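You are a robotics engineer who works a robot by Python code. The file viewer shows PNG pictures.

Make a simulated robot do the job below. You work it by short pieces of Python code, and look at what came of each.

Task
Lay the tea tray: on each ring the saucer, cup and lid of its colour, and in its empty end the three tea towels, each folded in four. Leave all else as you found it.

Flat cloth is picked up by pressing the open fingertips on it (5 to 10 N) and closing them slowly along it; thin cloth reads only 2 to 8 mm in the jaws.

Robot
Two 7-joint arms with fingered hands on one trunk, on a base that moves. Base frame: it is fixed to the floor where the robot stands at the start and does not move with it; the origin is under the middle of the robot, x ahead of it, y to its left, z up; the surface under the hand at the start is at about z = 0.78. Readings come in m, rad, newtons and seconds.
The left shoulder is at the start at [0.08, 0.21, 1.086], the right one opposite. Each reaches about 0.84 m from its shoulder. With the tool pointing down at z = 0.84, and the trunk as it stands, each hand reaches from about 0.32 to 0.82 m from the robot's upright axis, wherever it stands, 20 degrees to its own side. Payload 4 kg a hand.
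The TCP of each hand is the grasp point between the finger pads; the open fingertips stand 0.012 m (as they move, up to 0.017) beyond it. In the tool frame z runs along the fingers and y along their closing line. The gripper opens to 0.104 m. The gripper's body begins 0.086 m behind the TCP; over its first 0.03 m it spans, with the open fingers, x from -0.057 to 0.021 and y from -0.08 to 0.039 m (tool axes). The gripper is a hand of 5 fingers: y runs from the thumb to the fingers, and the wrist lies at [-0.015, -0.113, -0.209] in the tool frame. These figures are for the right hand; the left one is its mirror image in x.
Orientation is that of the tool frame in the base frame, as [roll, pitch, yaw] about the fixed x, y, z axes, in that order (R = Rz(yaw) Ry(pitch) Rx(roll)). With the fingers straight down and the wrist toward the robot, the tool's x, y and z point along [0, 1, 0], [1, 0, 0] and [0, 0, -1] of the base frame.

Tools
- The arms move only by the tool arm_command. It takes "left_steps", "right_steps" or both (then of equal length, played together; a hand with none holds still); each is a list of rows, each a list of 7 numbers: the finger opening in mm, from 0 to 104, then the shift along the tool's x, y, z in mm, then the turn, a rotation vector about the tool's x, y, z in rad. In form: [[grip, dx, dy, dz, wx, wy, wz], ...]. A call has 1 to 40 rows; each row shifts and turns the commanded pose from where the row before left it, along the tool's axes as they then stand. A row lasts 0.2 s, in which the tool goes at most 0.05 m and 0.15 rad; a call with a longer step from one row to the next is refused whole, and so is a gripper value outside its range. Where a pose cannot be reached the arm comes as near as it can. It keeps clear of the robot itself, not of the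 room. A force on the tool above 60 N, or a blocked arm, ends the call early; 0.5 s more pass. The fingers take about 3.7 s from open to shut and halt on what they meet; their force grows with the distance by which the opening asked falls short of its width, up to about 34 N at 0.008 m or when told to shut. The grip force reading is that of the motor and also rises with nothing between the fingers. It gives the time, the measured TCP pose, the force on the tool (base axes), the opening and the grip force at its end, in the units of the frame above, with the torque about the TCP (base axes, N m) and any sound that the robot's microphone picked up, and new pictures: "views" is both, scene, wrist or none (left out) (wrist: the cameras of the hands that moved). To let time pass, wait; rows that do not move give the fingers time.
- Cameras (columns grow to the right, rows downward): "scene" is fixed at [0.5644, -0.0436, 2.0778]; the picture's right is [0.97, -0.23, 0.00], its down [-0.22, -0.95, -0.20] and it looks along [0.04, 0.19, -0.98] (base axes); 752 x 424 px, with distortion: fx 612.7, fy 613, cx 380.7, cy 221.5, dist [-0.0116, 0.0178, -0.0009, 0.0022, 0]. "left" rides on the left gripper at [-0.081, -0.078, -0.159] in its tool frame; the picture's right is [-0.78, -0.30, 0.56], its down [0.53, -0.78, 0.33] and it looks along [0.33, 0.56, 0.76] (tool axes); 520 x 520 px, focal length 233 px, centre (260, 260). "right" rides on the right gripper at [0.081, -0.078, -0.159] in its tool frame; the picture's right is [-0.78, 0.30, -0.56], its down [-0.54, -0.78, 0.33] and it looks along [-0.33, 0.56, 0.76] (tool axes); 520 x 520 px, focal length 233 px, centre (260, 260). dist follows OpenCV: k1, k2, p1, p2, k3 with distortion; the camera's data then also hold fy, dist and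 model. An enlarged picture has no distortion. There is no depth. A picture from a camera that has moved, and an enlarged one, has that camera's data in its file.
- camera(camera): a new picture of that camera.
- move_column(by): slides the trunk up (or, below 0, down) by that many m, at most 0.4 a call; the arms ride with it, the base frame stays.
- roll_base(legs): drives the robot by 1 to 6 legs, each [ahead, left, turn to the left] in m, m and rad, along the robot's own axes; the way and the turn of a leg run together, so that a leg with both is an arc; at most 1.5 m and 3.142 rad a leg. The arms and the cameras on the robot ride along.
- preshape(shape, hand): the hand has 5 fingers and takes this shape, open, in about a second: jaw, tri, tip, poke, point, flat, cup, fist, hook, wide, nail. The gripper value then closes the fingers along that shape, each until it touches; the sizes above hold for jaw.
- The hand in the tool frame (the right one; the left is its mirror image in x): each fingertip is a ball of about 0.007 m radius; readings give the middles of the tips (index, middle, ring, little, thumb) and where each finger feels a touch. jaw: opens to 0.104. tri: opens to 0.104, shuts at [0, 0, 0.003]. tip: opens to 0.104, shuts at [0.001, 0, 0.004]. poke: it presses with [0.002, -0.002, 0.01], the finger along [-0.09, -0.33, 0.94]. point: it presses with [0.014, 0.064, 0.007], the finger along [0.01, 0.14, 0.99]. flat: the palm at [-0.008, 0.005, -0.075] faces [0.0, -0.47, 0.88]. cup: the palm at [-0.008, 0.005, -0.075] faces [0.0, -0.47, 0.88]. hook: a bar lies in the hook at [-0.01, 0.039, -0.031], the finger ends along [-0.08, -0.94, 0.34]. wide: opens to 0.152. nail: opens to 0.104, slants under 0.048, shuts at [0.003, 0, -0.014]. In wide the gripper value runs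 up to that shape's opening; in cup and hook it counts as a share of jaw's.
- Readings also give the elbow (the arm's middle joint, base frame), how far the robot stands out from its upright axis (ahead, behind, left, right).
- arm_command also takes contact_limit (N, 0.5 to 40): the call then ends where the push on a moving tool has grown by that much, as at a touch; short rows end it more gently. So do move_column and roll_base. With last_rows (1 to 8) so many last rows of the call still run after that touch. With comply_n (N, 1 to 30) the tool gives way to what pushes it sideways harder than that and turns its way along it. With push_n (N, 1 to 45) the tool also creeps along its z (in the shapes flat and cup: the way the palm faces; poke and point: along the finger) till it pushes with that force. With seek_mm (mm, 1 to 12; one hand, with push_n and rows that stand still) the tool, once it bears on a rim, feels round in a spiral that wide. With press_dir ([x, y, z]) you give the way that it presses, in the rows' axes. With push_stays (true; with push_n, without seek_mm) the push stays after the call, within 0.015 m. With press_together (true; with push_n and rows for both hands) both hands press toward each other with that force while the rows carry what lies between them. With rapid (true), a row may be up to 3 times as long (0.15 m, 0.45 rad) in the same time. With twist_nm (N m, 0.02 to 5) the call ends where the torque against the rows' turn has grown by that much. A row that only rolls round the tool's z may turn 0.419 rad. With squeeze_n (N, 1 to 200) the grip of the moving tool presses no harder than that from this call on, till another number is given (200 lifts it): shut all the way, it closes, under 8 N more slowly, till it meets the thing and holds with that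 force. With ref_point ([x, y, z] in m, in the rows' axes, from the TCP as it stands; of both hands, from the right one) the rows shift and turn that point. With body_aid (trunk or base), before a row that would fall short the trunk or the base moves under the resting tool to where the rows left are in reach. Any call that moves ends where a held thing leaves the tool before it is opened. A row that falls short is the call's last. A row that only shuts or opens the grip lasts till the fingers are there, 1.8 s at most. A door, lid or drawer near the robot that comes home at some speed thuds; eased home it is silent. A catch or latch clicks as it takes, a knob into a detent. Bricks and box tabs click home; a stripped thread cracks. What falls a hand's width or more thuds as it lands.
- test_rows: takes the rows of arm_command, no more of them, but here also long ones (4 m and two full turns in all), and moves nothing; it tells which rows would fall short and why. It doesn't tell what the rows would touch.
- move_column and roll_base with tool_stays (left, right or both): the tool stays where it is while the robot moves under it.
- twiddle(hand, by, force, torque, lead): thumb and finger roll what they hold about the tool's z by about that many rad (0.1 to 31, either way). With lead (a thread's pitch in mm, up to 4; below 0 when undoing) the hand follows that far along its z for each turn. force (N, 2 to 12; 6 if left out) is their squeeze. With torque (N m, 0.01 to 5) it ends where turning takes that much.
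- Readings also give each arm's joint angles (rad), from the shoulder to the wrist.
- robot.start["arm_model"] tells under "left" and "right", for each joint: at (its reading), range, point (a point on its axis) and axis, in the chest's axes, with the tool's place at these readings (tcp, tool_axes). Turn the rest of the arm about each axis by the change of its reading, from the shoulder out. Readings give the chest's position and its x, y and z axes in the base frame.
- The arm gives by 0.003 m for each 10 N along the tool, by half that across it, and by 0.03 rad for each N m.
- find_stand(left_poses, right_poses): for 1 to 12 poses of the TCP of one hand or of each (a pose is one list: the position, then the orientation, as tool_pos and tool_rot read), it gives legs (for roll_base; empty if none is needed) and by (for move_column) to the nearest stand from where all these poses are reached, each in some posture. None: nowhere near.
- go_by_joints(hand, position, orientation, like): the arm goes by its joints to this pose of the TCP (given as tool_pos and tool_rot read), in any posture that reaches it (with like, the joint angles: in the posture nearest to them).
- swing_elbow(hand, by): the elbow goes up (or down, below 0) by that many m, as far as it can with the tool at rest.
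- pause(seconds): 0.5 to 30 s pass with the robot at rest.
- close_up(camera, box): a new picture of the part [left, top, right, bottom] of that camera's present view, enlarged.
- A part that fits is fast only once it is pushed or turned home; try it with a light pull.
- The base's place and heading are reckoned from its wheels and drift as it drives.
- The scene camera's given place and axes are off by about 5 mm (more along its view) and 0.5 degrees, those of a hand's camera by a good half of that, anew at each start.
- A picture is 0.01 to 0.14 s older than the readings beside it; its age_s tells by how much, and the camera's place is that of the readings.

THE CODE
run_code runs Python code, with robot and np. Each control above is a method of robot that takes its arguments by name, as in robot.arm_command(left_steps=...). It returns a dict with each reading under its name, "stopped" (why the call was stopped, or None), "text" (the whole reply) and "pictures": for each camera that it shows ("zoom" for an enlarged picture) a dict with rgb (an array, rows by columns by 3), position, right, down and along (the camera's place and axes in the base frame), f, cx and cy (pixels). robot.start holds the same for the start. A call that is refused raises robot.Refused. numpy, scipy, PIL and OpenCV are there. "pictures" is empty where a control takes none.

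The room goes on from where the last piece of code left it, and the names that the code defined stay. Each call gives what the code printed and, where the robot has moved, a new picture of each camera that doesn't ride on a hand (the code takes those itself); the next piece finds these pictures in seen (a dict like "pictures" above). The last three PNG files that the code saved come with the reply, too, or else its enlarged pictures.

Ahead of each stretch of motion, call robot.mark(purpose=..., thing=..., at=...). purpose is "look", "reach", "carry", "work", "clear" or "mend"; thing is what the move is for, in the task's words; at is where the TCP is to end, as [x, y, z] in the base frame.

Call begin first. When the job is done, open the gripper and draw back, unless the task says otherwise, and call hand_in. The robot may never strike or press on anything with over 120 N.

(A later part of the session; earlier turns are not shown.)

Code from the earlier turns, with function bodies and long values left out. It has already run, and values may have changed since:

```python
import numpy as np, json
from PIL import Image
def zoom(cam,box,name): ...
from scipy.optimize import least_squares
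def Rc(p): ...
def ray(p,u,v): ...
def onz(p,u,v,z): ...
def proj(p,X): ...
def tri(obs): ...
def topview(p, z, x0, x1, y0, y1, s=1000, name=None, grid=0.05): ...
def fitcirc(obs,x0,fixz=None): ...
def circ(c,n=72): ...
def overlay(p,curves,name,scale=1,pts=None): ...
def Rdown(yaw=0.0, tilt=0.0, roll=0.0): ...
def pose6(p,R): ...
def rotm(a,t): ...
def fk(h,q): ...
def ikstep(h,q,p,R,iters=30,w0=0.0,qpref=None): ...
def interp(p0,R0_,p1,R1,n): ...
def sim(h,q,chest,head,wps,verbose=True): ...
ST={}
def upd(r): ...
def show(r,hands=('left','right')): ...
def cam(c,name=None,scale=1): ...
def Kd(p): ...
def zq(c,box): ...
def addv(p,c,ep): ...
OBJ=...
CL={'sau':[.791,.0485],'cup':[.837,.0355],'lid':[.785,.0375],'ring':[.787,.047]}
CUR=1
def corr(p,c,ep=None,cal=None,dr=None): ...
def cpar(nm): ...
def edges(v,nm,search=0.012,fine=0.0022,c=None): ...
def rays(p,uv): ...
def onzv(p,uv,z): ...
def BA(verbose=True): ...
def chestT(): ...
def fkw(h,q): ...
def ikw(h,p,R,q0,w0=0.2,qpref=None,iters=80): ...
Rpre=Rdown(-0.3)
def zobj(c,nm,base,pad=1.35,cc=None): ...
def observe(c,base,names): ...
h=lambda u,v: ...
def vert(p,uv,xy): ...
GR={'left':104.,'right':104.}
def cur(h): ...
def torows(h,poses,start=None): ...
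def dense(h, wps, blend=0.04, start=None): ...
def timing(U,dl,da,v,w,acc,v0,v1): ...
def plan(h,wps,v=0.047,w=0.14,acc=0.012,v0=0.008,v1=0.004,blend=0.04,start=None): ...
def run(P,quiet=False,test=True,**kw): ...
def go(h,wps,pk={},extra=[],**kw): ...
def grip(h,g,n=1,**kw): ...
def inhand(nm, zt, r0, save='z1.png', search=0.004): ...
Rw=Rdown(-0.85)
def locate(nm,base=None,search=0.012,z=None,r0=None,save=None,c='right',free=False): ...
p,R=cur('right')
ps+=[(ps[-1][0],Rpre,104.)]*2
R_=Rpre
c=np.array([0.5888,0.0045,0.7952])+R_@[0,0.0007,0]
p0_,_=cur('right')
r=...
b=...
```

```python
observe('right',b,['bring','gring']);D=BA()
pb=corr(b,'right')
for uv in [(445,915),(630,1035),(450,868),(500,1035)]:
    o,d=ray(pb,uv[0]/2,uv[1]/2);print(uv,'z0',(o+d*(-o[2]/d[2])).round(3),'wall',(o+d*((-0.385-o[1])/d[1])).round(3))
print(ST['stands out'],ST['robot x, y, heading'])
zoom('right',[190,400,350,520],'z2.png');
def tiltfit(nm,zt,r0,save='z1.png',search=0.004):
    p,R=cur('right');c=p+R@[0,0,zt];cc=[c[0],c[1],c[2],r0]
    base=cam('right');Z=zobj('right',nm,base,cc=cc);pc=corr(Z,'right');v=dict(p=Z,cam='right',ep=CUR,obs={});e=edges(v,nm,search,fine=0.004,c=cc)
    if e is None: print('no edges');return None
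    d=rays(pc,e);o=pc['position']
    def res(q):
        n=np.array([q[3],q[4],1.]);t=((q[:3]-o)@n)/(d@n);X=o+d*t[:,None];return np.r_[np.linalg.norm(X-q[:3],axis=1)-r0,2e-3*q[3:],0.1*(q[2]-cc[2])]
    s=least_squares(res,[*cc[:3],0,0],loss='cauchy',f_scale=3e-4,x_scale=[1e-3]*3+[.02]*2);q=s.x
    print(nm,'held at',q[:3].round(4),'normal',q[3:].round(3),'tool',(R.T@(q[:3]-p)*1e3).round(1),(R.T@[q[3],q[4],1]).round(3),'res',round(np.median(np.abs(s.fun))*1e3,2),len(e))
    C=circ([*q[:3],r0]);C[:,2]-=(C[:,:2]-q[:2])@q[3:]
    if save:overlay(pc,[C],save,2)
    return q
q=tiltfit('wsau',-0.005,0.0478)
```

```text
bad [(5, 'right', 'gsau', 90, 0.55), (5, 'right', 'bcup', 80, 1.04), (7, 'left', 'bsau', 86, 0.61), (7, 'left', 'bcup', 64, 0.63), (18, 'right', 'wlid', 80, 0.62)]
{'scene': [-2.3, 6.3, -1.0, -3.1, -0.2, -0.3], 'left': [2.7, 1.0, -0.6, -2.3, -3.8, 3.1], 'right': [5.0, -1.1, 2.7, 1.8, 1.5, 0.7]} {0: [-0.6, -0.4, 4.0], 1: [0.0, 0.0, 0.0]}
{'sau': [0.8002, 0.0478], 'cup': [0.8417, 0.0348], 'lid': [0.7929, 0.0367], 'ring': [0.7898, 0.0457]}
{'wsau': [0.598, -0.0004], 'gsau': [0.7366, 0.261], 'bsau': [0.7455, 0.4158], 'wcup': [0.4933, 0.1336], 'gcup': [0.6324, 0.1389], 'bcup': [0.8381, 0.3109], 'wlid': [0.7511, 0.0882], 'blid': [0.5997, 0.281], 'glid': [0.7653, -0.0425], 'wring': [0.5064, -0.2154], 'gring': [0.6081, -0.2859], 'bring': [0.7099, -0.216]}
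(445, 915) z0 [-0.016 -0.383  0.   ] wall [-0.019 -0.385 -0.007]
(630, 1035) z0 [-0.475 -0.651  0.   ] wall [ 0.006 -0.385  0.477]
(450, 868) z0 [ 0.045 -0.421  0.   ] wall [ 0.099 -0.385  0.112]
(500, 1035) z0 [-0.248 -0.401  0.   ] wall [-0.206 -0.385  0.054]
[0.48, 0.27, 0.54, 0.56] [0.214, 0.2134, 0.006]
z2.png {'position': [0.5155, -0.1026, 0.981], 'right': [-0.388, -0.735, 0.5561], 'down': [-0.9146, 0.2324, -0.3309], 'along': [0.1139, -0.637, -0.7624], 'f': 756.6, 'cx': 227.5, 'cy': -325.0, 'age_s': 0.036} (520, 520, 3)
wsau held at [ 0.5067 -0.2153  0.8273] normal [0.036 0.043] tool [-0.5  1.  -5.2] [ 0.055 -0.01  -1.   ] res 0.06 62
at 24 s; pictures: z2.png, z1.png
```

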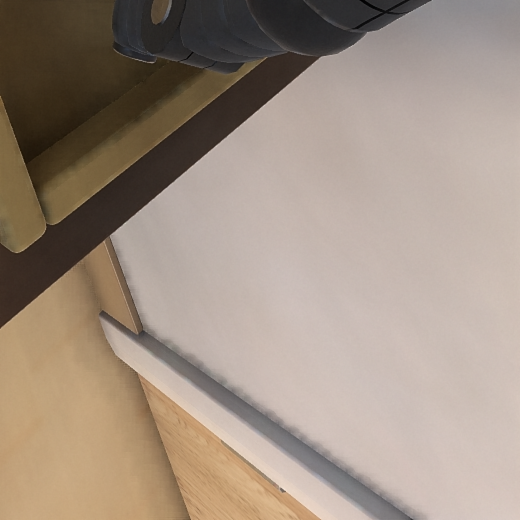

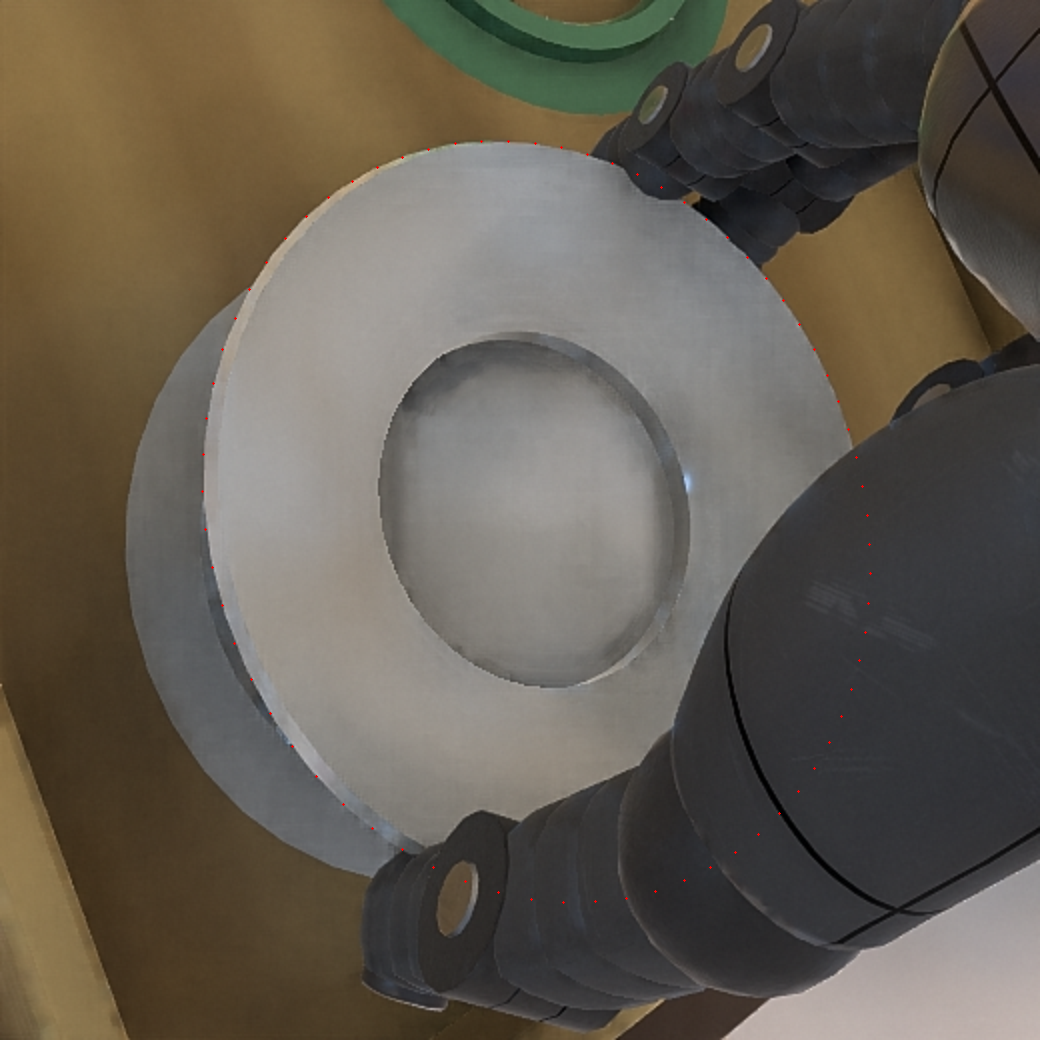

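```python
p,R=cur('right')
tgt=np.array([0.5064+0.0002,-0.2142+0.0004,0.7995])
r=go('right',[(tgt,Rw)],pk=dict(v=0.005,acc=0.002,v0=0.004,v1=0.002),contact_limit=5)
q=tiltfit('wsau',-0.005,0.0478)
```

```text
t 25.8 stopped None
 right pos [0.5072, -0.2143, 0.8006] rot [3.136, -0.004, 0.721] F [0.2, 0.9, 1.7] gap 0.0873 gf 12.2 elb [0.219, -0.287, 1.178] q [1.791, 1.571, -2.372, 2.176, 0.243, -0.993, 1.888]
 right_touch: [[0.0079, 0.0473, -0.0009], [-0.0061, 0.0461, -0.0009], None, None, [-0.0004, -0.0462, -0.0003]]
 right joints allow a turn about the tool's z of: [1.745, -4.014]
wsau held at [ 0.5067 -0.2155  0.8057] normal [-0.001  0.024] tool [-1.1  0.6 -5.1] [ 0.019 -0.013 -1.   ] res 0.05 62
at 26 s; pictures: scene, z1.png
```

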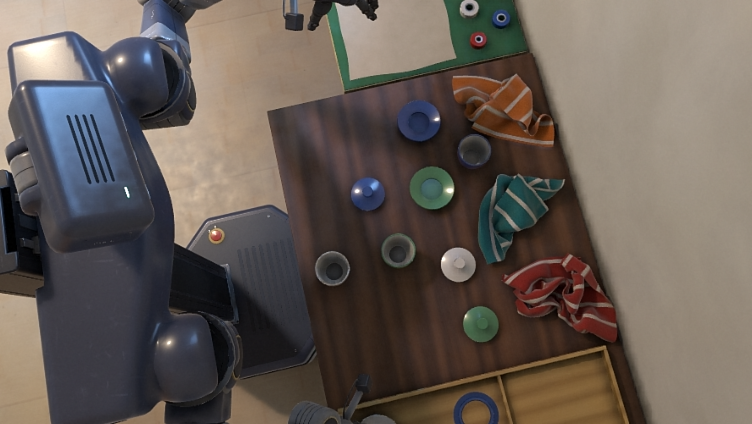

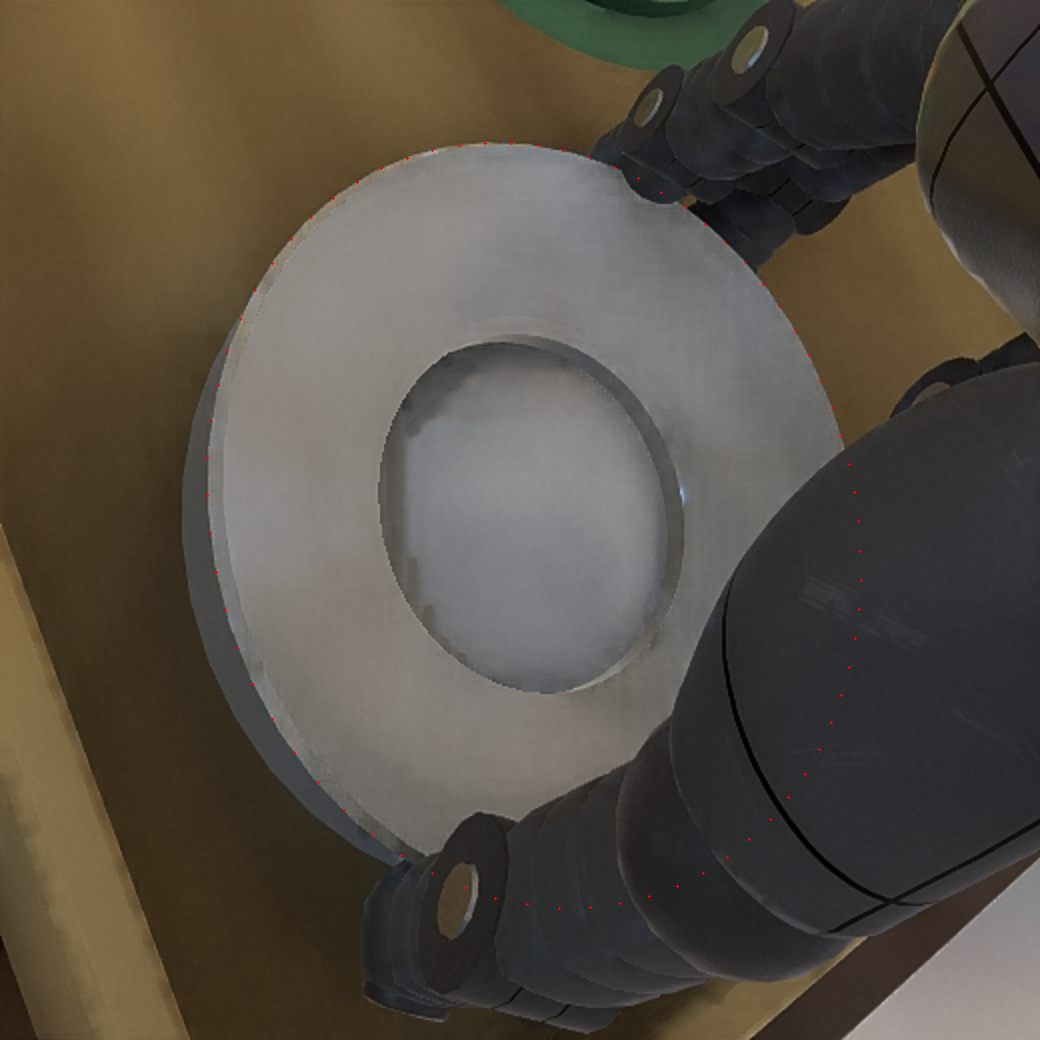

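```python
def elb(h,ps):
    q=np.array(ST[h+'_joint angles']);E=[]
    for p,R,g in ps:
        q,e,P=ikw(h,p,R,q,iters=12);E.append(P[3])
    E=np.array(E);print(h,'elbow y %.2f..%.2f zmin %.2f'%(E[:,1].min(),E[:,1].max(),E[:,2].min()),'end',E[-1].round(2),q.round(2),'err %.3f'%e)
    return E
def release(h,g=104.):
    r=upd(robot.arm_command(**{h+'_steps':[[g,0,0,0,0,0,0]]}));GR[h]=g;print('opened',r[h+'_finger_gap'],r.get(h+'_touch'),r['stopped']);return r
robot.mark(purpose='clear',thing='white saucer',at=[0.507,-0.214,0.86])
release('right')
robot.mark(purpose='reach',thing='green saucer',at=[0.7366,0.261,0.7952])
p,R=cur('right');Rg=Rdown(-0.1)
W=[([p[0],p[1],0.895],),([0.7366,0.261,0.905],Rg),([0.7366,0.261,0.84],)]
ps=plan('right',W,blend=0.05);elb('right',ps)
r=run({'right':ps})
b=cam('right','r.png',2);observe('right',b,['gsau']);locate('gsau',b,0.005)
```

```text
opened 0.096 None None
right elbow y -0.29..-0.03 zmin 1.14 end [ 0.59 -0.03  1.14] [ 0.04  1.47 -1.87  1.41  0.84 -1.28  1.71] err 0.000
t 32.8 stopped None
 right pos [0.737, 0.2613, 0.8385] rot [-3.14, 0.005, 1.471] F [0.8, 0.0, 0.5] gap 0.0960 gf 0.1 elb [0.591, -0.033, 1.121] q [0.063, 1.408, -1.805, 1.424, 0.771, -1.332, 1.669]
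 right joints allow a turn about the tool's z of: [1.745, -1.047]
gsau at [0.736  0.2618 0.8002] med res mm 0.15 78
at 34 s; pictures: scene, r.png
```

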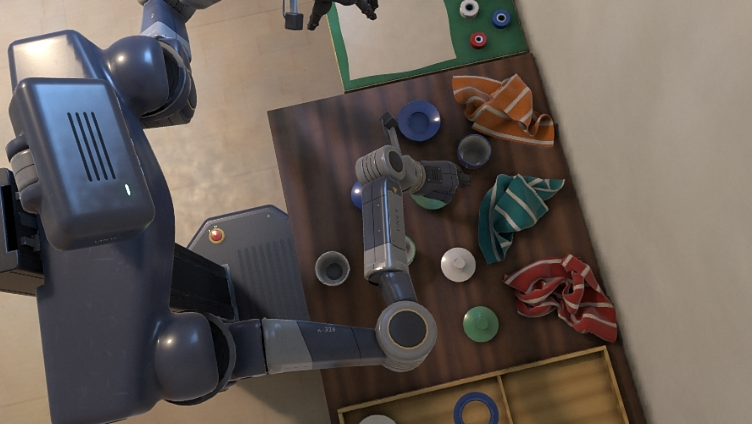

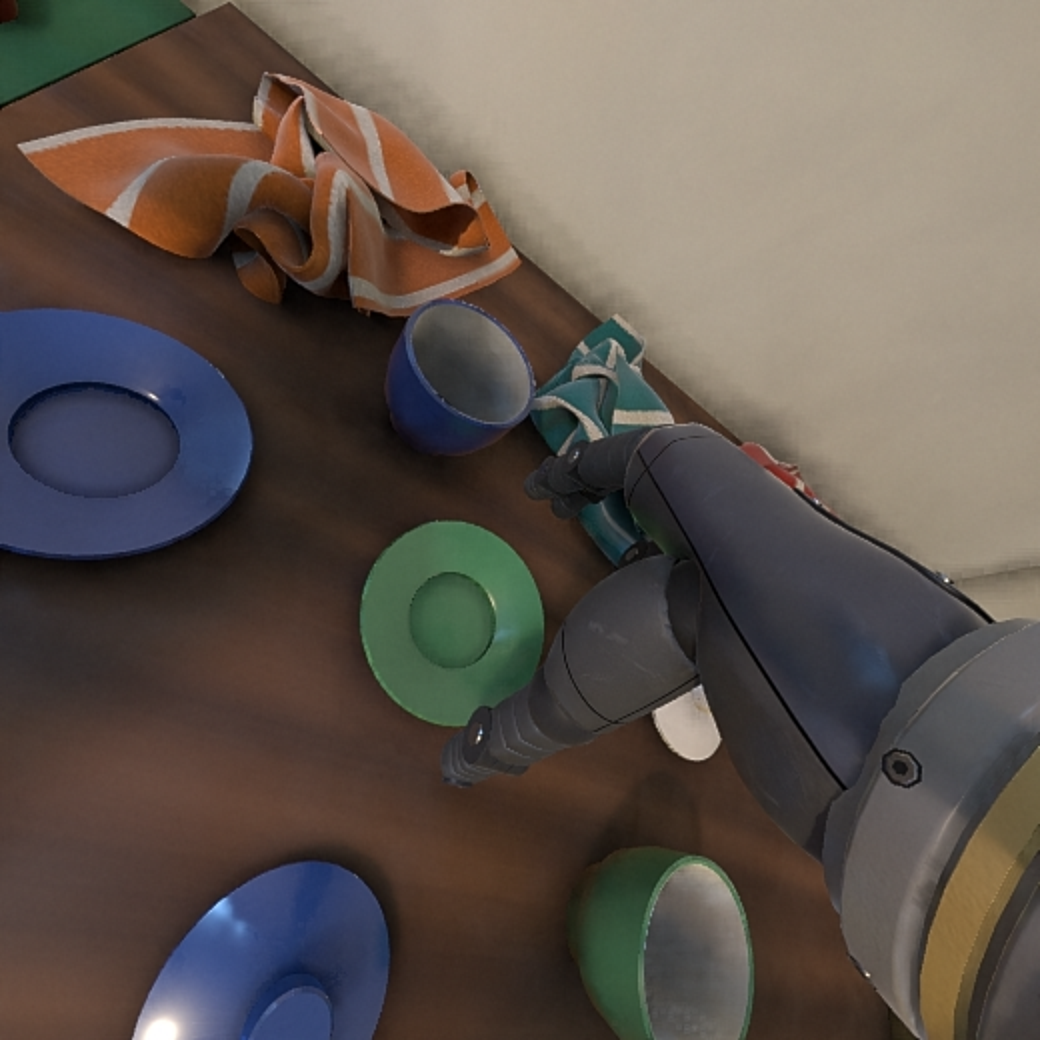

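```python
def pick(xy,z,R,sq=12,v=0.02):
    r=go('right',[([xy[0],xy[1],z],R)],pk=dict(v=v),quiet=True)
    print('at',r['right_tool_pos'],r['right_contact_force'])
    r=upd(robot.arm_command(right_steps=[[0,0,0,0,0,0,0]],squeeze_n=sq));GR['right']=0
    print('grip',r['right_finger_gap'],r['right_grasp_force'],r.get('right_touch'),r['right_contact_force'])
    return r
def carry(xy,z,R,zh,via=None):
    p,_=cur('right');W=[([p[0],p[1],zh],)]
    if via is not None: W+=via
    W+=[([xy[0],xy[1],zh],R),([xy[0],xy[1],z],)]
    ps=plan('right',W,v=0.042,acc=0.007,v0=0.004,blend=0.035);elb('right',ps)
    return run({'right':ps})
r=pick((0.7362,0.2615),0.7948,Rg)
t=r.get('right_touch')
if t and t[0] and t[1] and t[4] and max(t[0][2],t[1][2],t[4][2])<0.0022:
    robot.mark(purpose='carry',thing='green saucer',at=[0.6081,-0.2859,0.801])
    Rg2=Rdown(-0.2)
    r=carry((0.6081,-0.2859),0.82,Rg2,0.885)
    if not r['stopped']: q=tiltfit('gsau',-0.005,0.0478);cam('right','r.png',2)
```

```text
at [0.7361, 0.2609, 0.795] [0.1, 0.2, 1.9]
grip 0.0879 12.1 [[0.0073, 0.0483, 0.0013], [-0.009, 0.0473, 0.0007], None, None, [-0.0003, -0.0463, 0.0019]] [0.1, 0.2, 2.0]
right elbow y -0.29..-0.03 zmin 1.10 end [ 0.27 -0.29  1.23] [ 1.63  1.73 -2.27  1.69  1.26 -0.25  0.54] err 0.000
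t 44.3 stopped None
 right pos [0.6062, -0.2856, 0.8188] rot [3.14, 0.002, 1.367] F [1.1, 0.2, -0.8] gap 0.0873 gf 12.1 elb [0.246, -0.2911, 1.204] q [1.689, 1.658, -2.189, 1.695, 1.241, -0.326, 0.476]
 right_touch: [[0.0083, 0.0483, 0.0005], [-0.0079, 0.0469, 0.0009], None, None, [-0.0012, -0.0469, 0.0017]]
 right joints allow a turn about the tool's z of: [2.793, 0.0]
gsau held at [ 0.607  -0.2868  0.8208] normal [-0.013  0.076] tool [-1.  1. -2.] [ 0.07  -0.027 -1.   ] res 0.12 60
at 44 s; pictures: scene, z1.png, r.png
```

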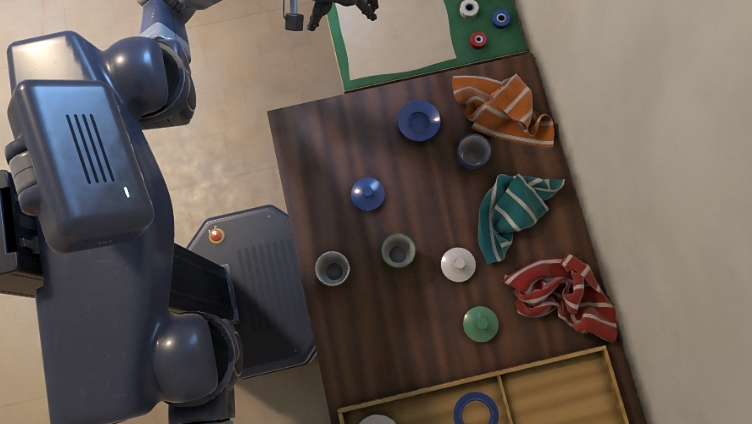

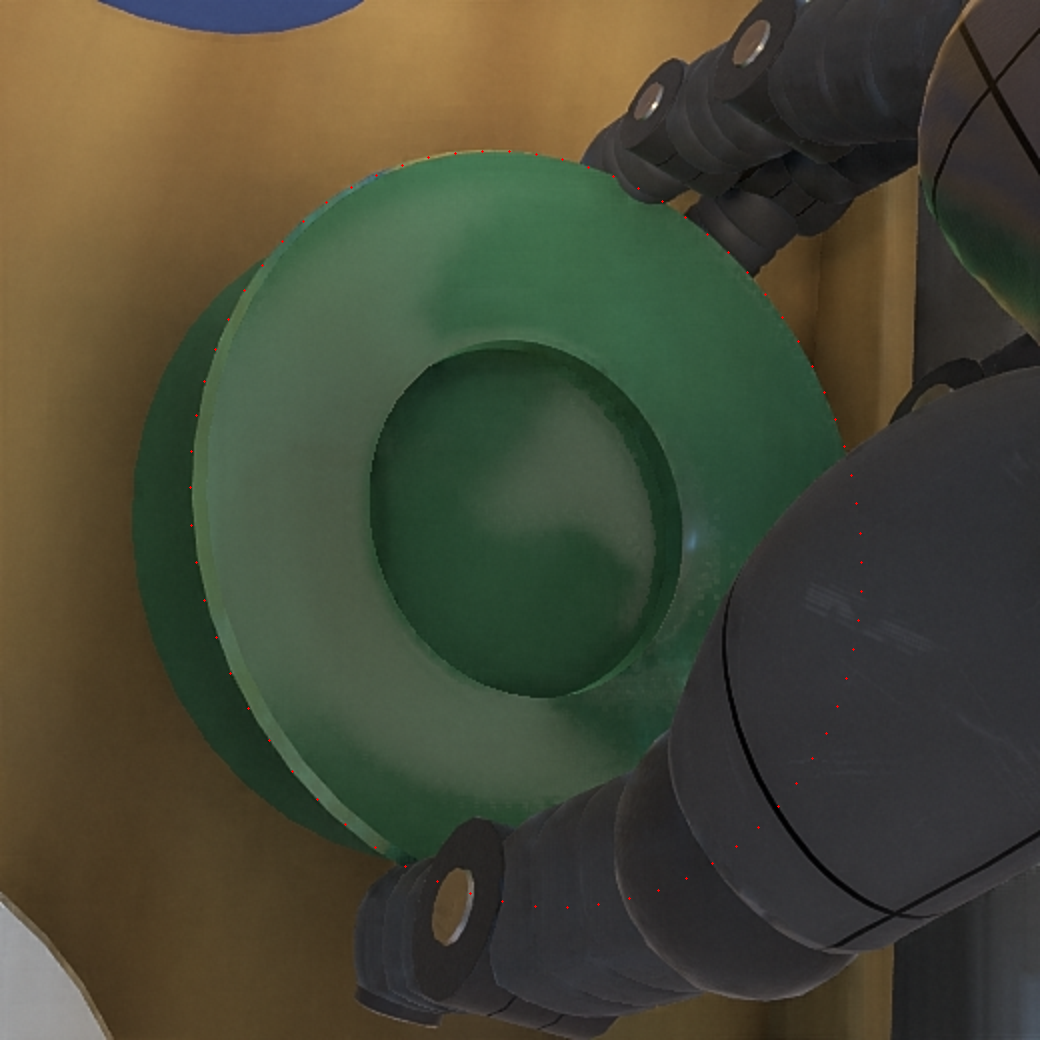

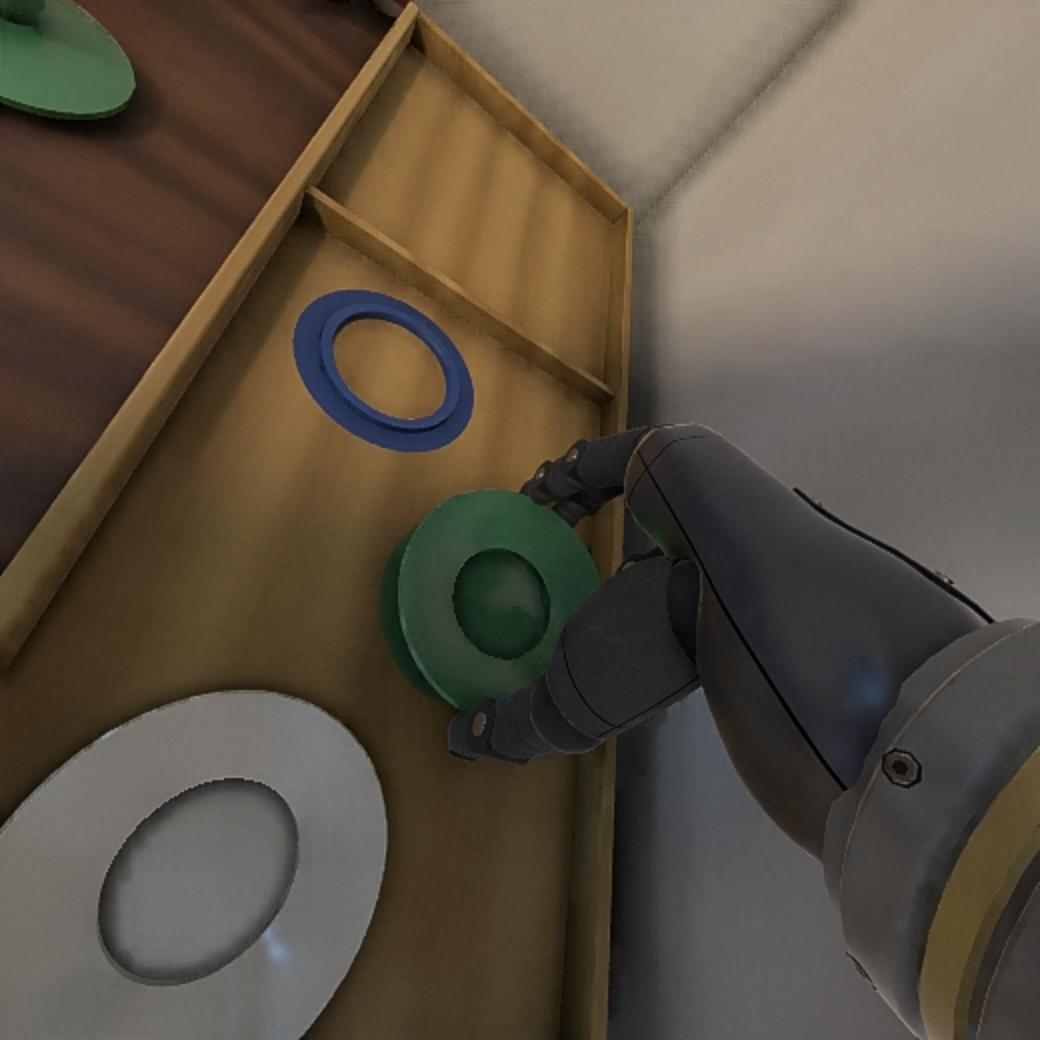

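```python
OBJ['wsau2']=[0.5064,-0.2154,'sau2'];CL['sau2']=[0.8062,0.0478]
b=cam('right');Xw=locate('wsau2',b,0.005);locate('wsau2',b,0.005,free=True)
def setdown(q,xy,z,R,depth,lim=5):
    p,_=cur('right');foot=q[:2]-q[3:5]*depth
    tgt=np.r_[p[:2]+np.array(xy)-foot,z]
    d=p[2]-z
    ps=[(np.r_[tgt[:2],p[2]-min(0.005,d)],R,GR['right'])]
    n=int(np.ceil((d-0.005)/0.004))
    ps+=[(np.r_[tgt[:2],p[2]-0.005-(d-0.005)*(k+1)/n],R,GR['right']) for k in range(n)]
    return run({'right':ps},contact_limit=lim)
r=setdown(q,(0.6081,-0.2859),0.7995,Rg2,0.012)
q=tiltfit('gsau',-0.004,0.0478)
```

```text
wsau2 at [ 0.5086 -0.2154  0.8062] med res mm 0.09 51
wsau2 at [ 0.5087 -0.2156  0.8056] med res mm 0.04 51
t 46.2 stopped stopped in row 5 (right hand): the force on the tool changed by as much as was asked; the commanded pose now lies on the row's line, as far along as the tool got
 right pos [0.6078, -0.2841, 0.8014] rot [-3.142, 0.002, 1.367] F [0.8, 0.0, 1.3] gap 0.0885 gf 12.1 elb [0.248, -0.293, 1.185] q [1.684, 1.595, -2.192, 1.665, 1.168, -0.333, 0.501]
 right_touch: [[0.0075, 0.0472, 0.0003], [-0.0094, 0.0471, 0.001], None, None, [-0.0023, -0.0465, 0.0007]]
 right joints allow a turn about the tool's z of: [2.967, 0.0]
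 stopped in row 5 (right hand): the force on the tool changed by as much as was asked; the commanded pose now lies on the row's line, as far along as the tool got
gsau held at [ 0.6083 -0.2859  0.8047] normal [-0.019  0.018] tool [-1.7  0.8 -3.3] [ 0.011 -0.022 -1.   ] res 0.11 62
at 46 s; pictures: scene, z1.png
```

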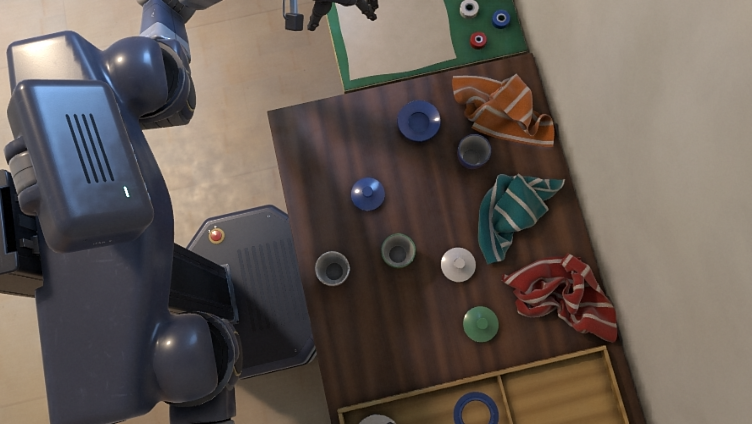

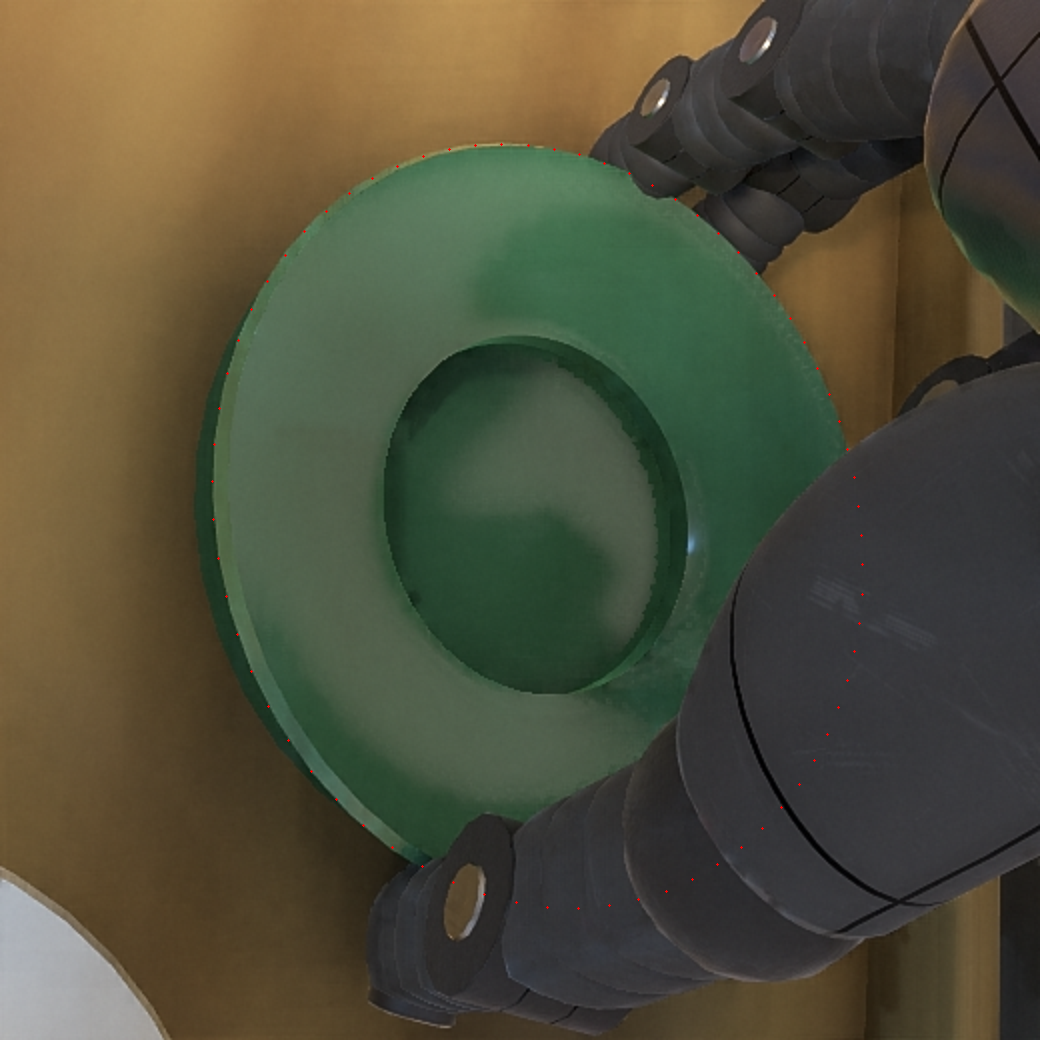

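```python
robot.mark(purpose='clear',thing='green saucer',at=[0.608,-0.284,0.86])
release('right')
robot.mark(purpose='reach',thing='blue saucer',at=[0.7455,0.4158,0.7945])
p,R=cur('right');Rb=Rdown(0.3)
W=[([p[0],p[1],0.895],),([0.7455,0.4158,0.905],Rb),([0.7455,0.4158,0.835],)]
ps=plan('right',W,blend=0.05);elb('right',ps)
r=run({'right':ps})
b=cam('right','r.png',2);observe('right',b,['bsau']);X=locate('bsau',b,0.005);Rbs=b
```

```text
opened 0.0972 None None
right elbow y -0.29..0.08 zmin 1.12 end [0.58 0.08 1.12] [-0.34  1.4  -1.77  0.93  0.92 -1.02  1.25] err 0.000
t 53.5 stopped None
 right pos [0.7423, 0.4176, 0.8387] rot [-3.14, -0.009, 1.874] F [0.4, 0.3, -0.1] gap 0.0972 gf 0.0 elb [0.582, 0.077, 1.111] q [-0.314, 1.377, -1.7, 0.977, 0.859, -1.063, 1.244]
 right joints allow a turn about the tool's z of: [0.873, -1.571]
bsau at [0.745  0.4165 0.8002] med res mm 0.16 78
at 54 s; pictures: scene, r.png
```

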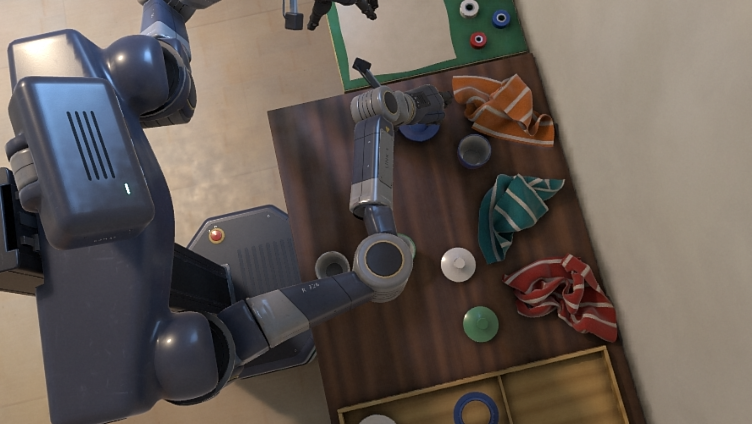

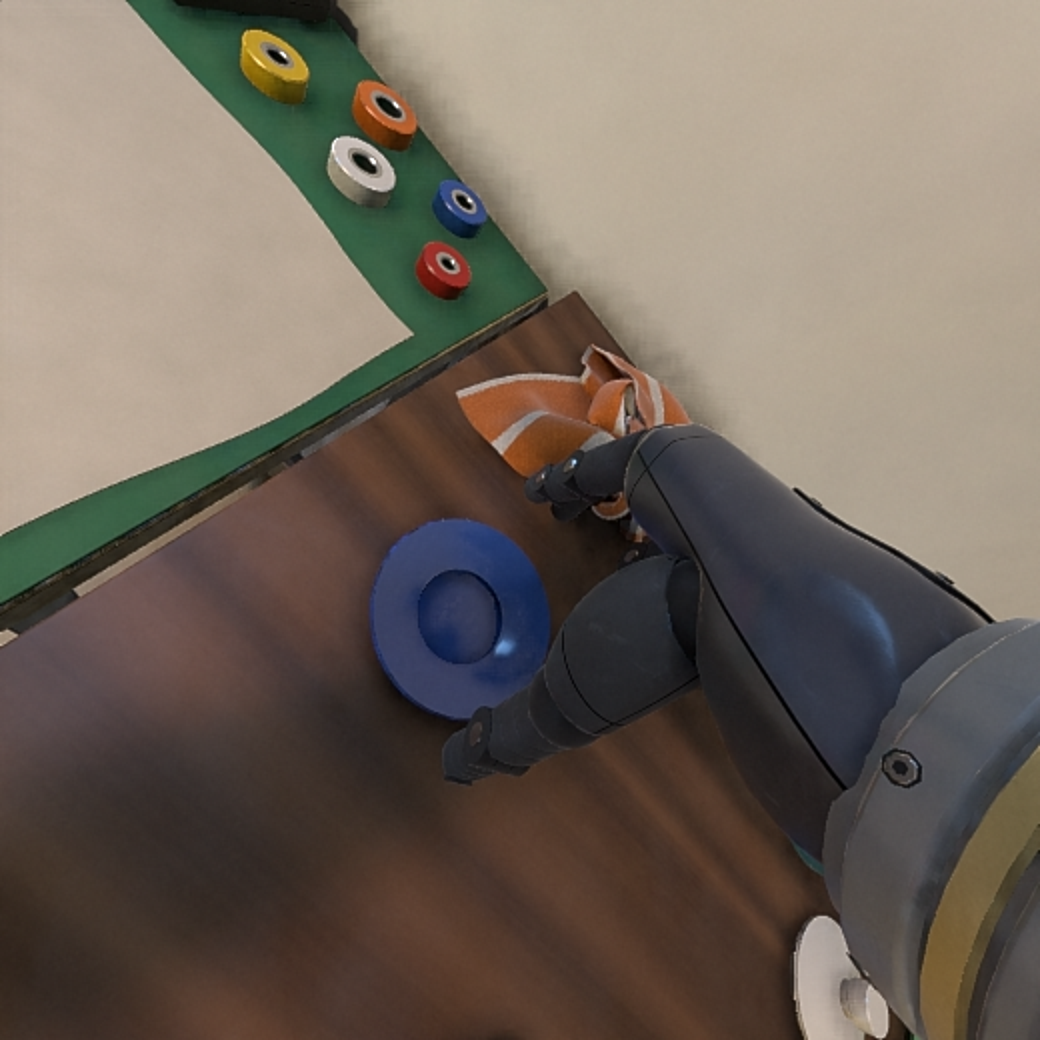

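```python
r=pick((0.7451,0.4164),0.7945,Rb)
t=r.get('right_touch')
if t and t[0] and t[1] and t[4] and max(t[0][2],t[1][2],t[4][2])<0.0022:
    robot.mark(purpose='carry',thing='blue saucer',at=[0.7099,-0.216,0.801])
    Rb2=Rdown(-0.75)
    r=carry((0.7099,-0.216),0.82,Rb2,0.885)
    if not r['stopped']: q=tiltfit('bsau',-0.004,0.0478);cam('right','r.png',2)
```

```text
at [0.7453, 0.4153, 0.7948] [-0.4, 1.0, -0.6]
grip 0.0906 12.2 [[0.0083, 0.0482, 0.001], [-0.008, 0.0461, 0.0015], None, None, [0.0015, -0.0457, 0.0011]] [-0.3, 0.7, 0.1]
right elbow y -0.29..0.09 zmin 1.09 end [ 0.37 -0.29  1.12] [ 1.28  1.4  -1.92  1.64  0.68 -1.08  1.46] err 0.000
t 65.5 stopped None
 right pos [0.7088, -0.2158, 0.818] rot [3.136, -0.003, 0.817] F [0.2, 0.4, -1.3] gap 0.0909 gf 12.0 elb [0.366, -0.287, 1.13] q [1.278, 1.428, -1.95, 1.653, 0.682, -1.056, 1.506]
 right_touch: [[0.008, 0.0467, 0.0012], [-0.0079, 0.0458, 0.0018], None, None, [0.0009, -0.0465, 0.002]]
 right joints allow a turn about the tool's z of: [2.443, -0.698]
bsau held at [ 0.7097 -0.2149  0.8213] normal [0.063 0.078] tool [ 1.3  0.  -3.2] [ 0.102 -0.002 -1.   ] res 0.04 60
at 66 s; pictures: scene, z1.png, r.png
```

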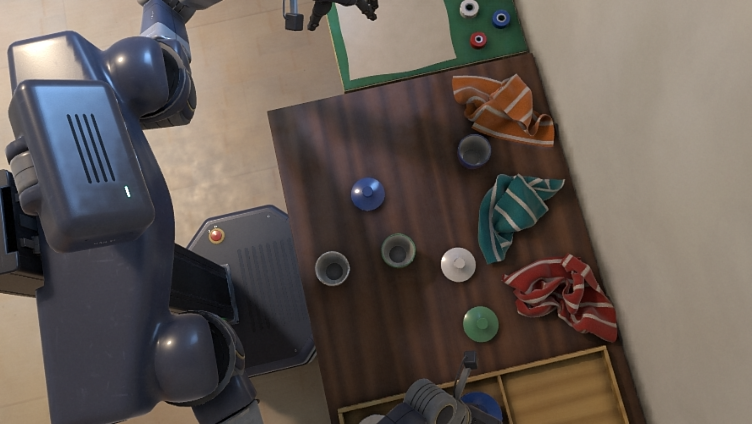

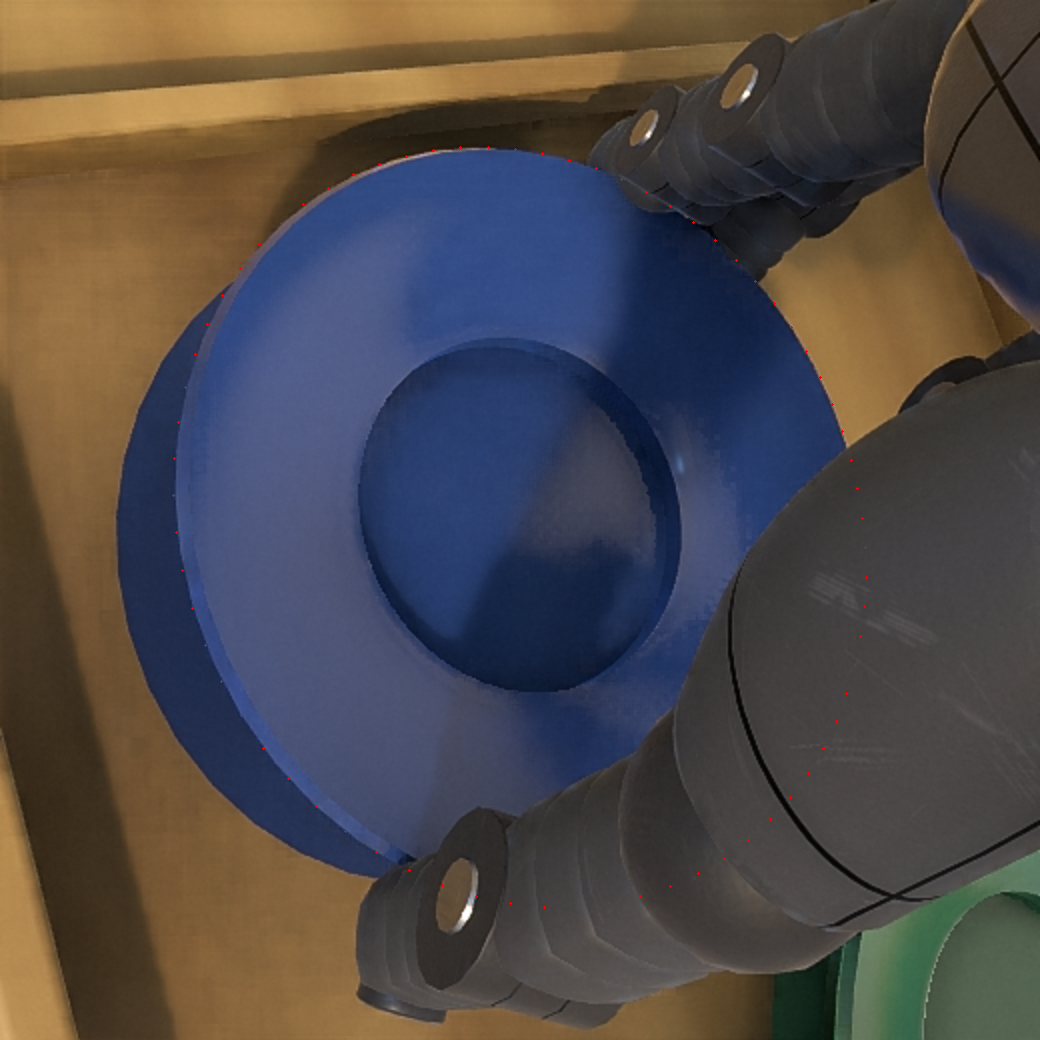

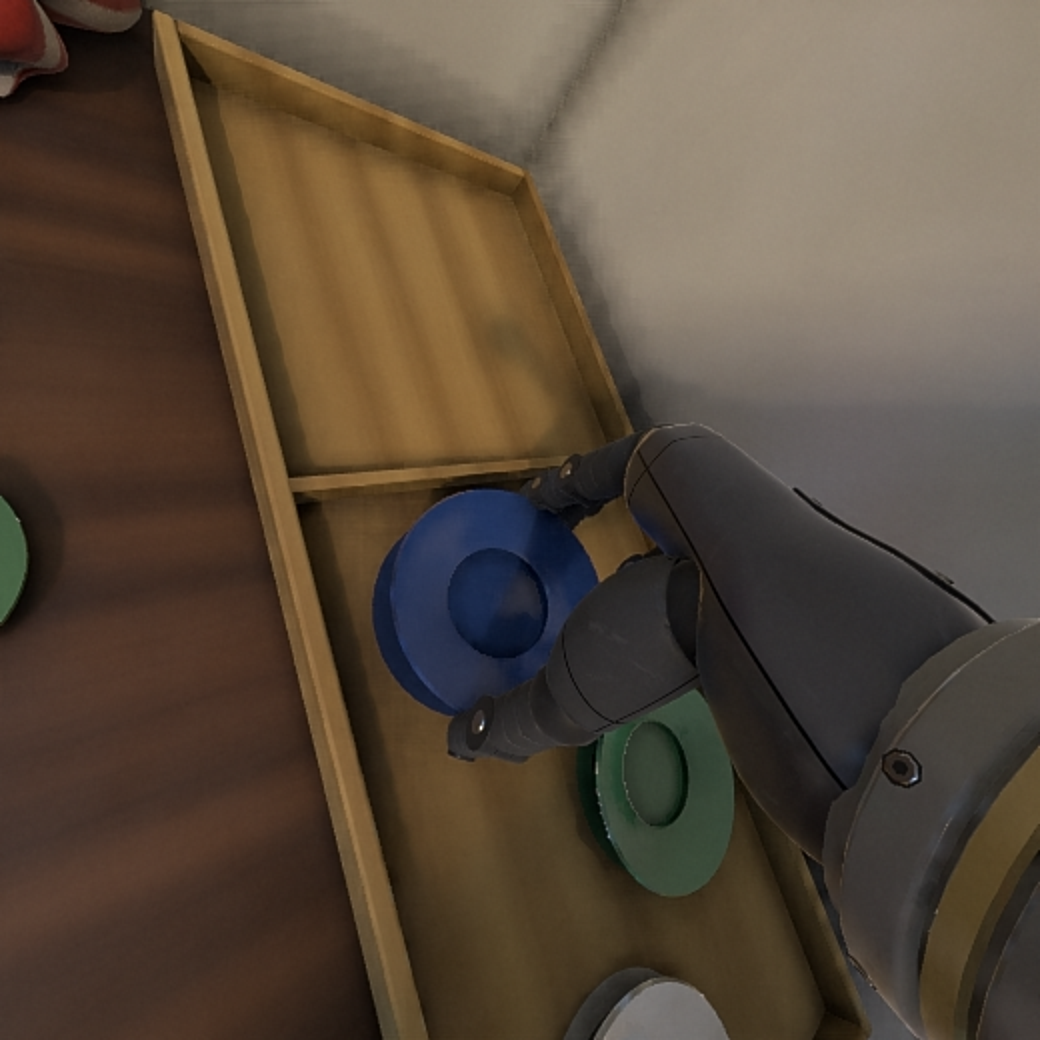

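```python
OBJ['gsau2']=[0.6083,-0.2859,'sau2'];CL['sau2']=[0.8056,0.0478]
b=cam('right');Xg=locate('gsau2',b,0.004,save='z2.png')
r=setdown(q,(0.7099,-0.216),0.7995,Rb2,0.012)
q=tiltfit('bsau',-0.004,0.0478)
```

```text
gsau2 at [ 0.6064 -0.2838  0.8056] med res mm 0.42 67
t 67.3 stopped stopped in row 5 (right hand): the force on the tool changed by as much as was asked; the commanded pose now lies on the row's line, as far along as the tool got
 right pos [0.7093, -0.2159, 0.8018] rot [-3.138, 0.0, 0.825] F [0.9, 0.0, 1.4] gap 0.0909 gf 11.9 elb [0.368, -0.285, 1.12] q [1.269, 1.391, -1.967, 1.618, 0.658, -1.033, 1.496]
 right_touch: [[0.0086, 0.0467, 0.0008], [-0.008, 0.0456, 0.0015], None, None, [0.0004, -0.0476, 0.0019]]
 right joints allow a turn about the tool's z of: [2.618, -0.698]
 stopped in row 5 (right hand): the force on the tool changed by as much as was asked; the commanded pose now lies on the row's line, as far along as the tool got
bsau held at [ 0.7101 -0.2152  0.805 ] normal [0.005 0.019] tool [ 1.1  0.1 -3.2] [ 0.017 -0.013 -1.   ] res 0.12 56
at 67 s; pictures: scene, z2.png, z1.png
```

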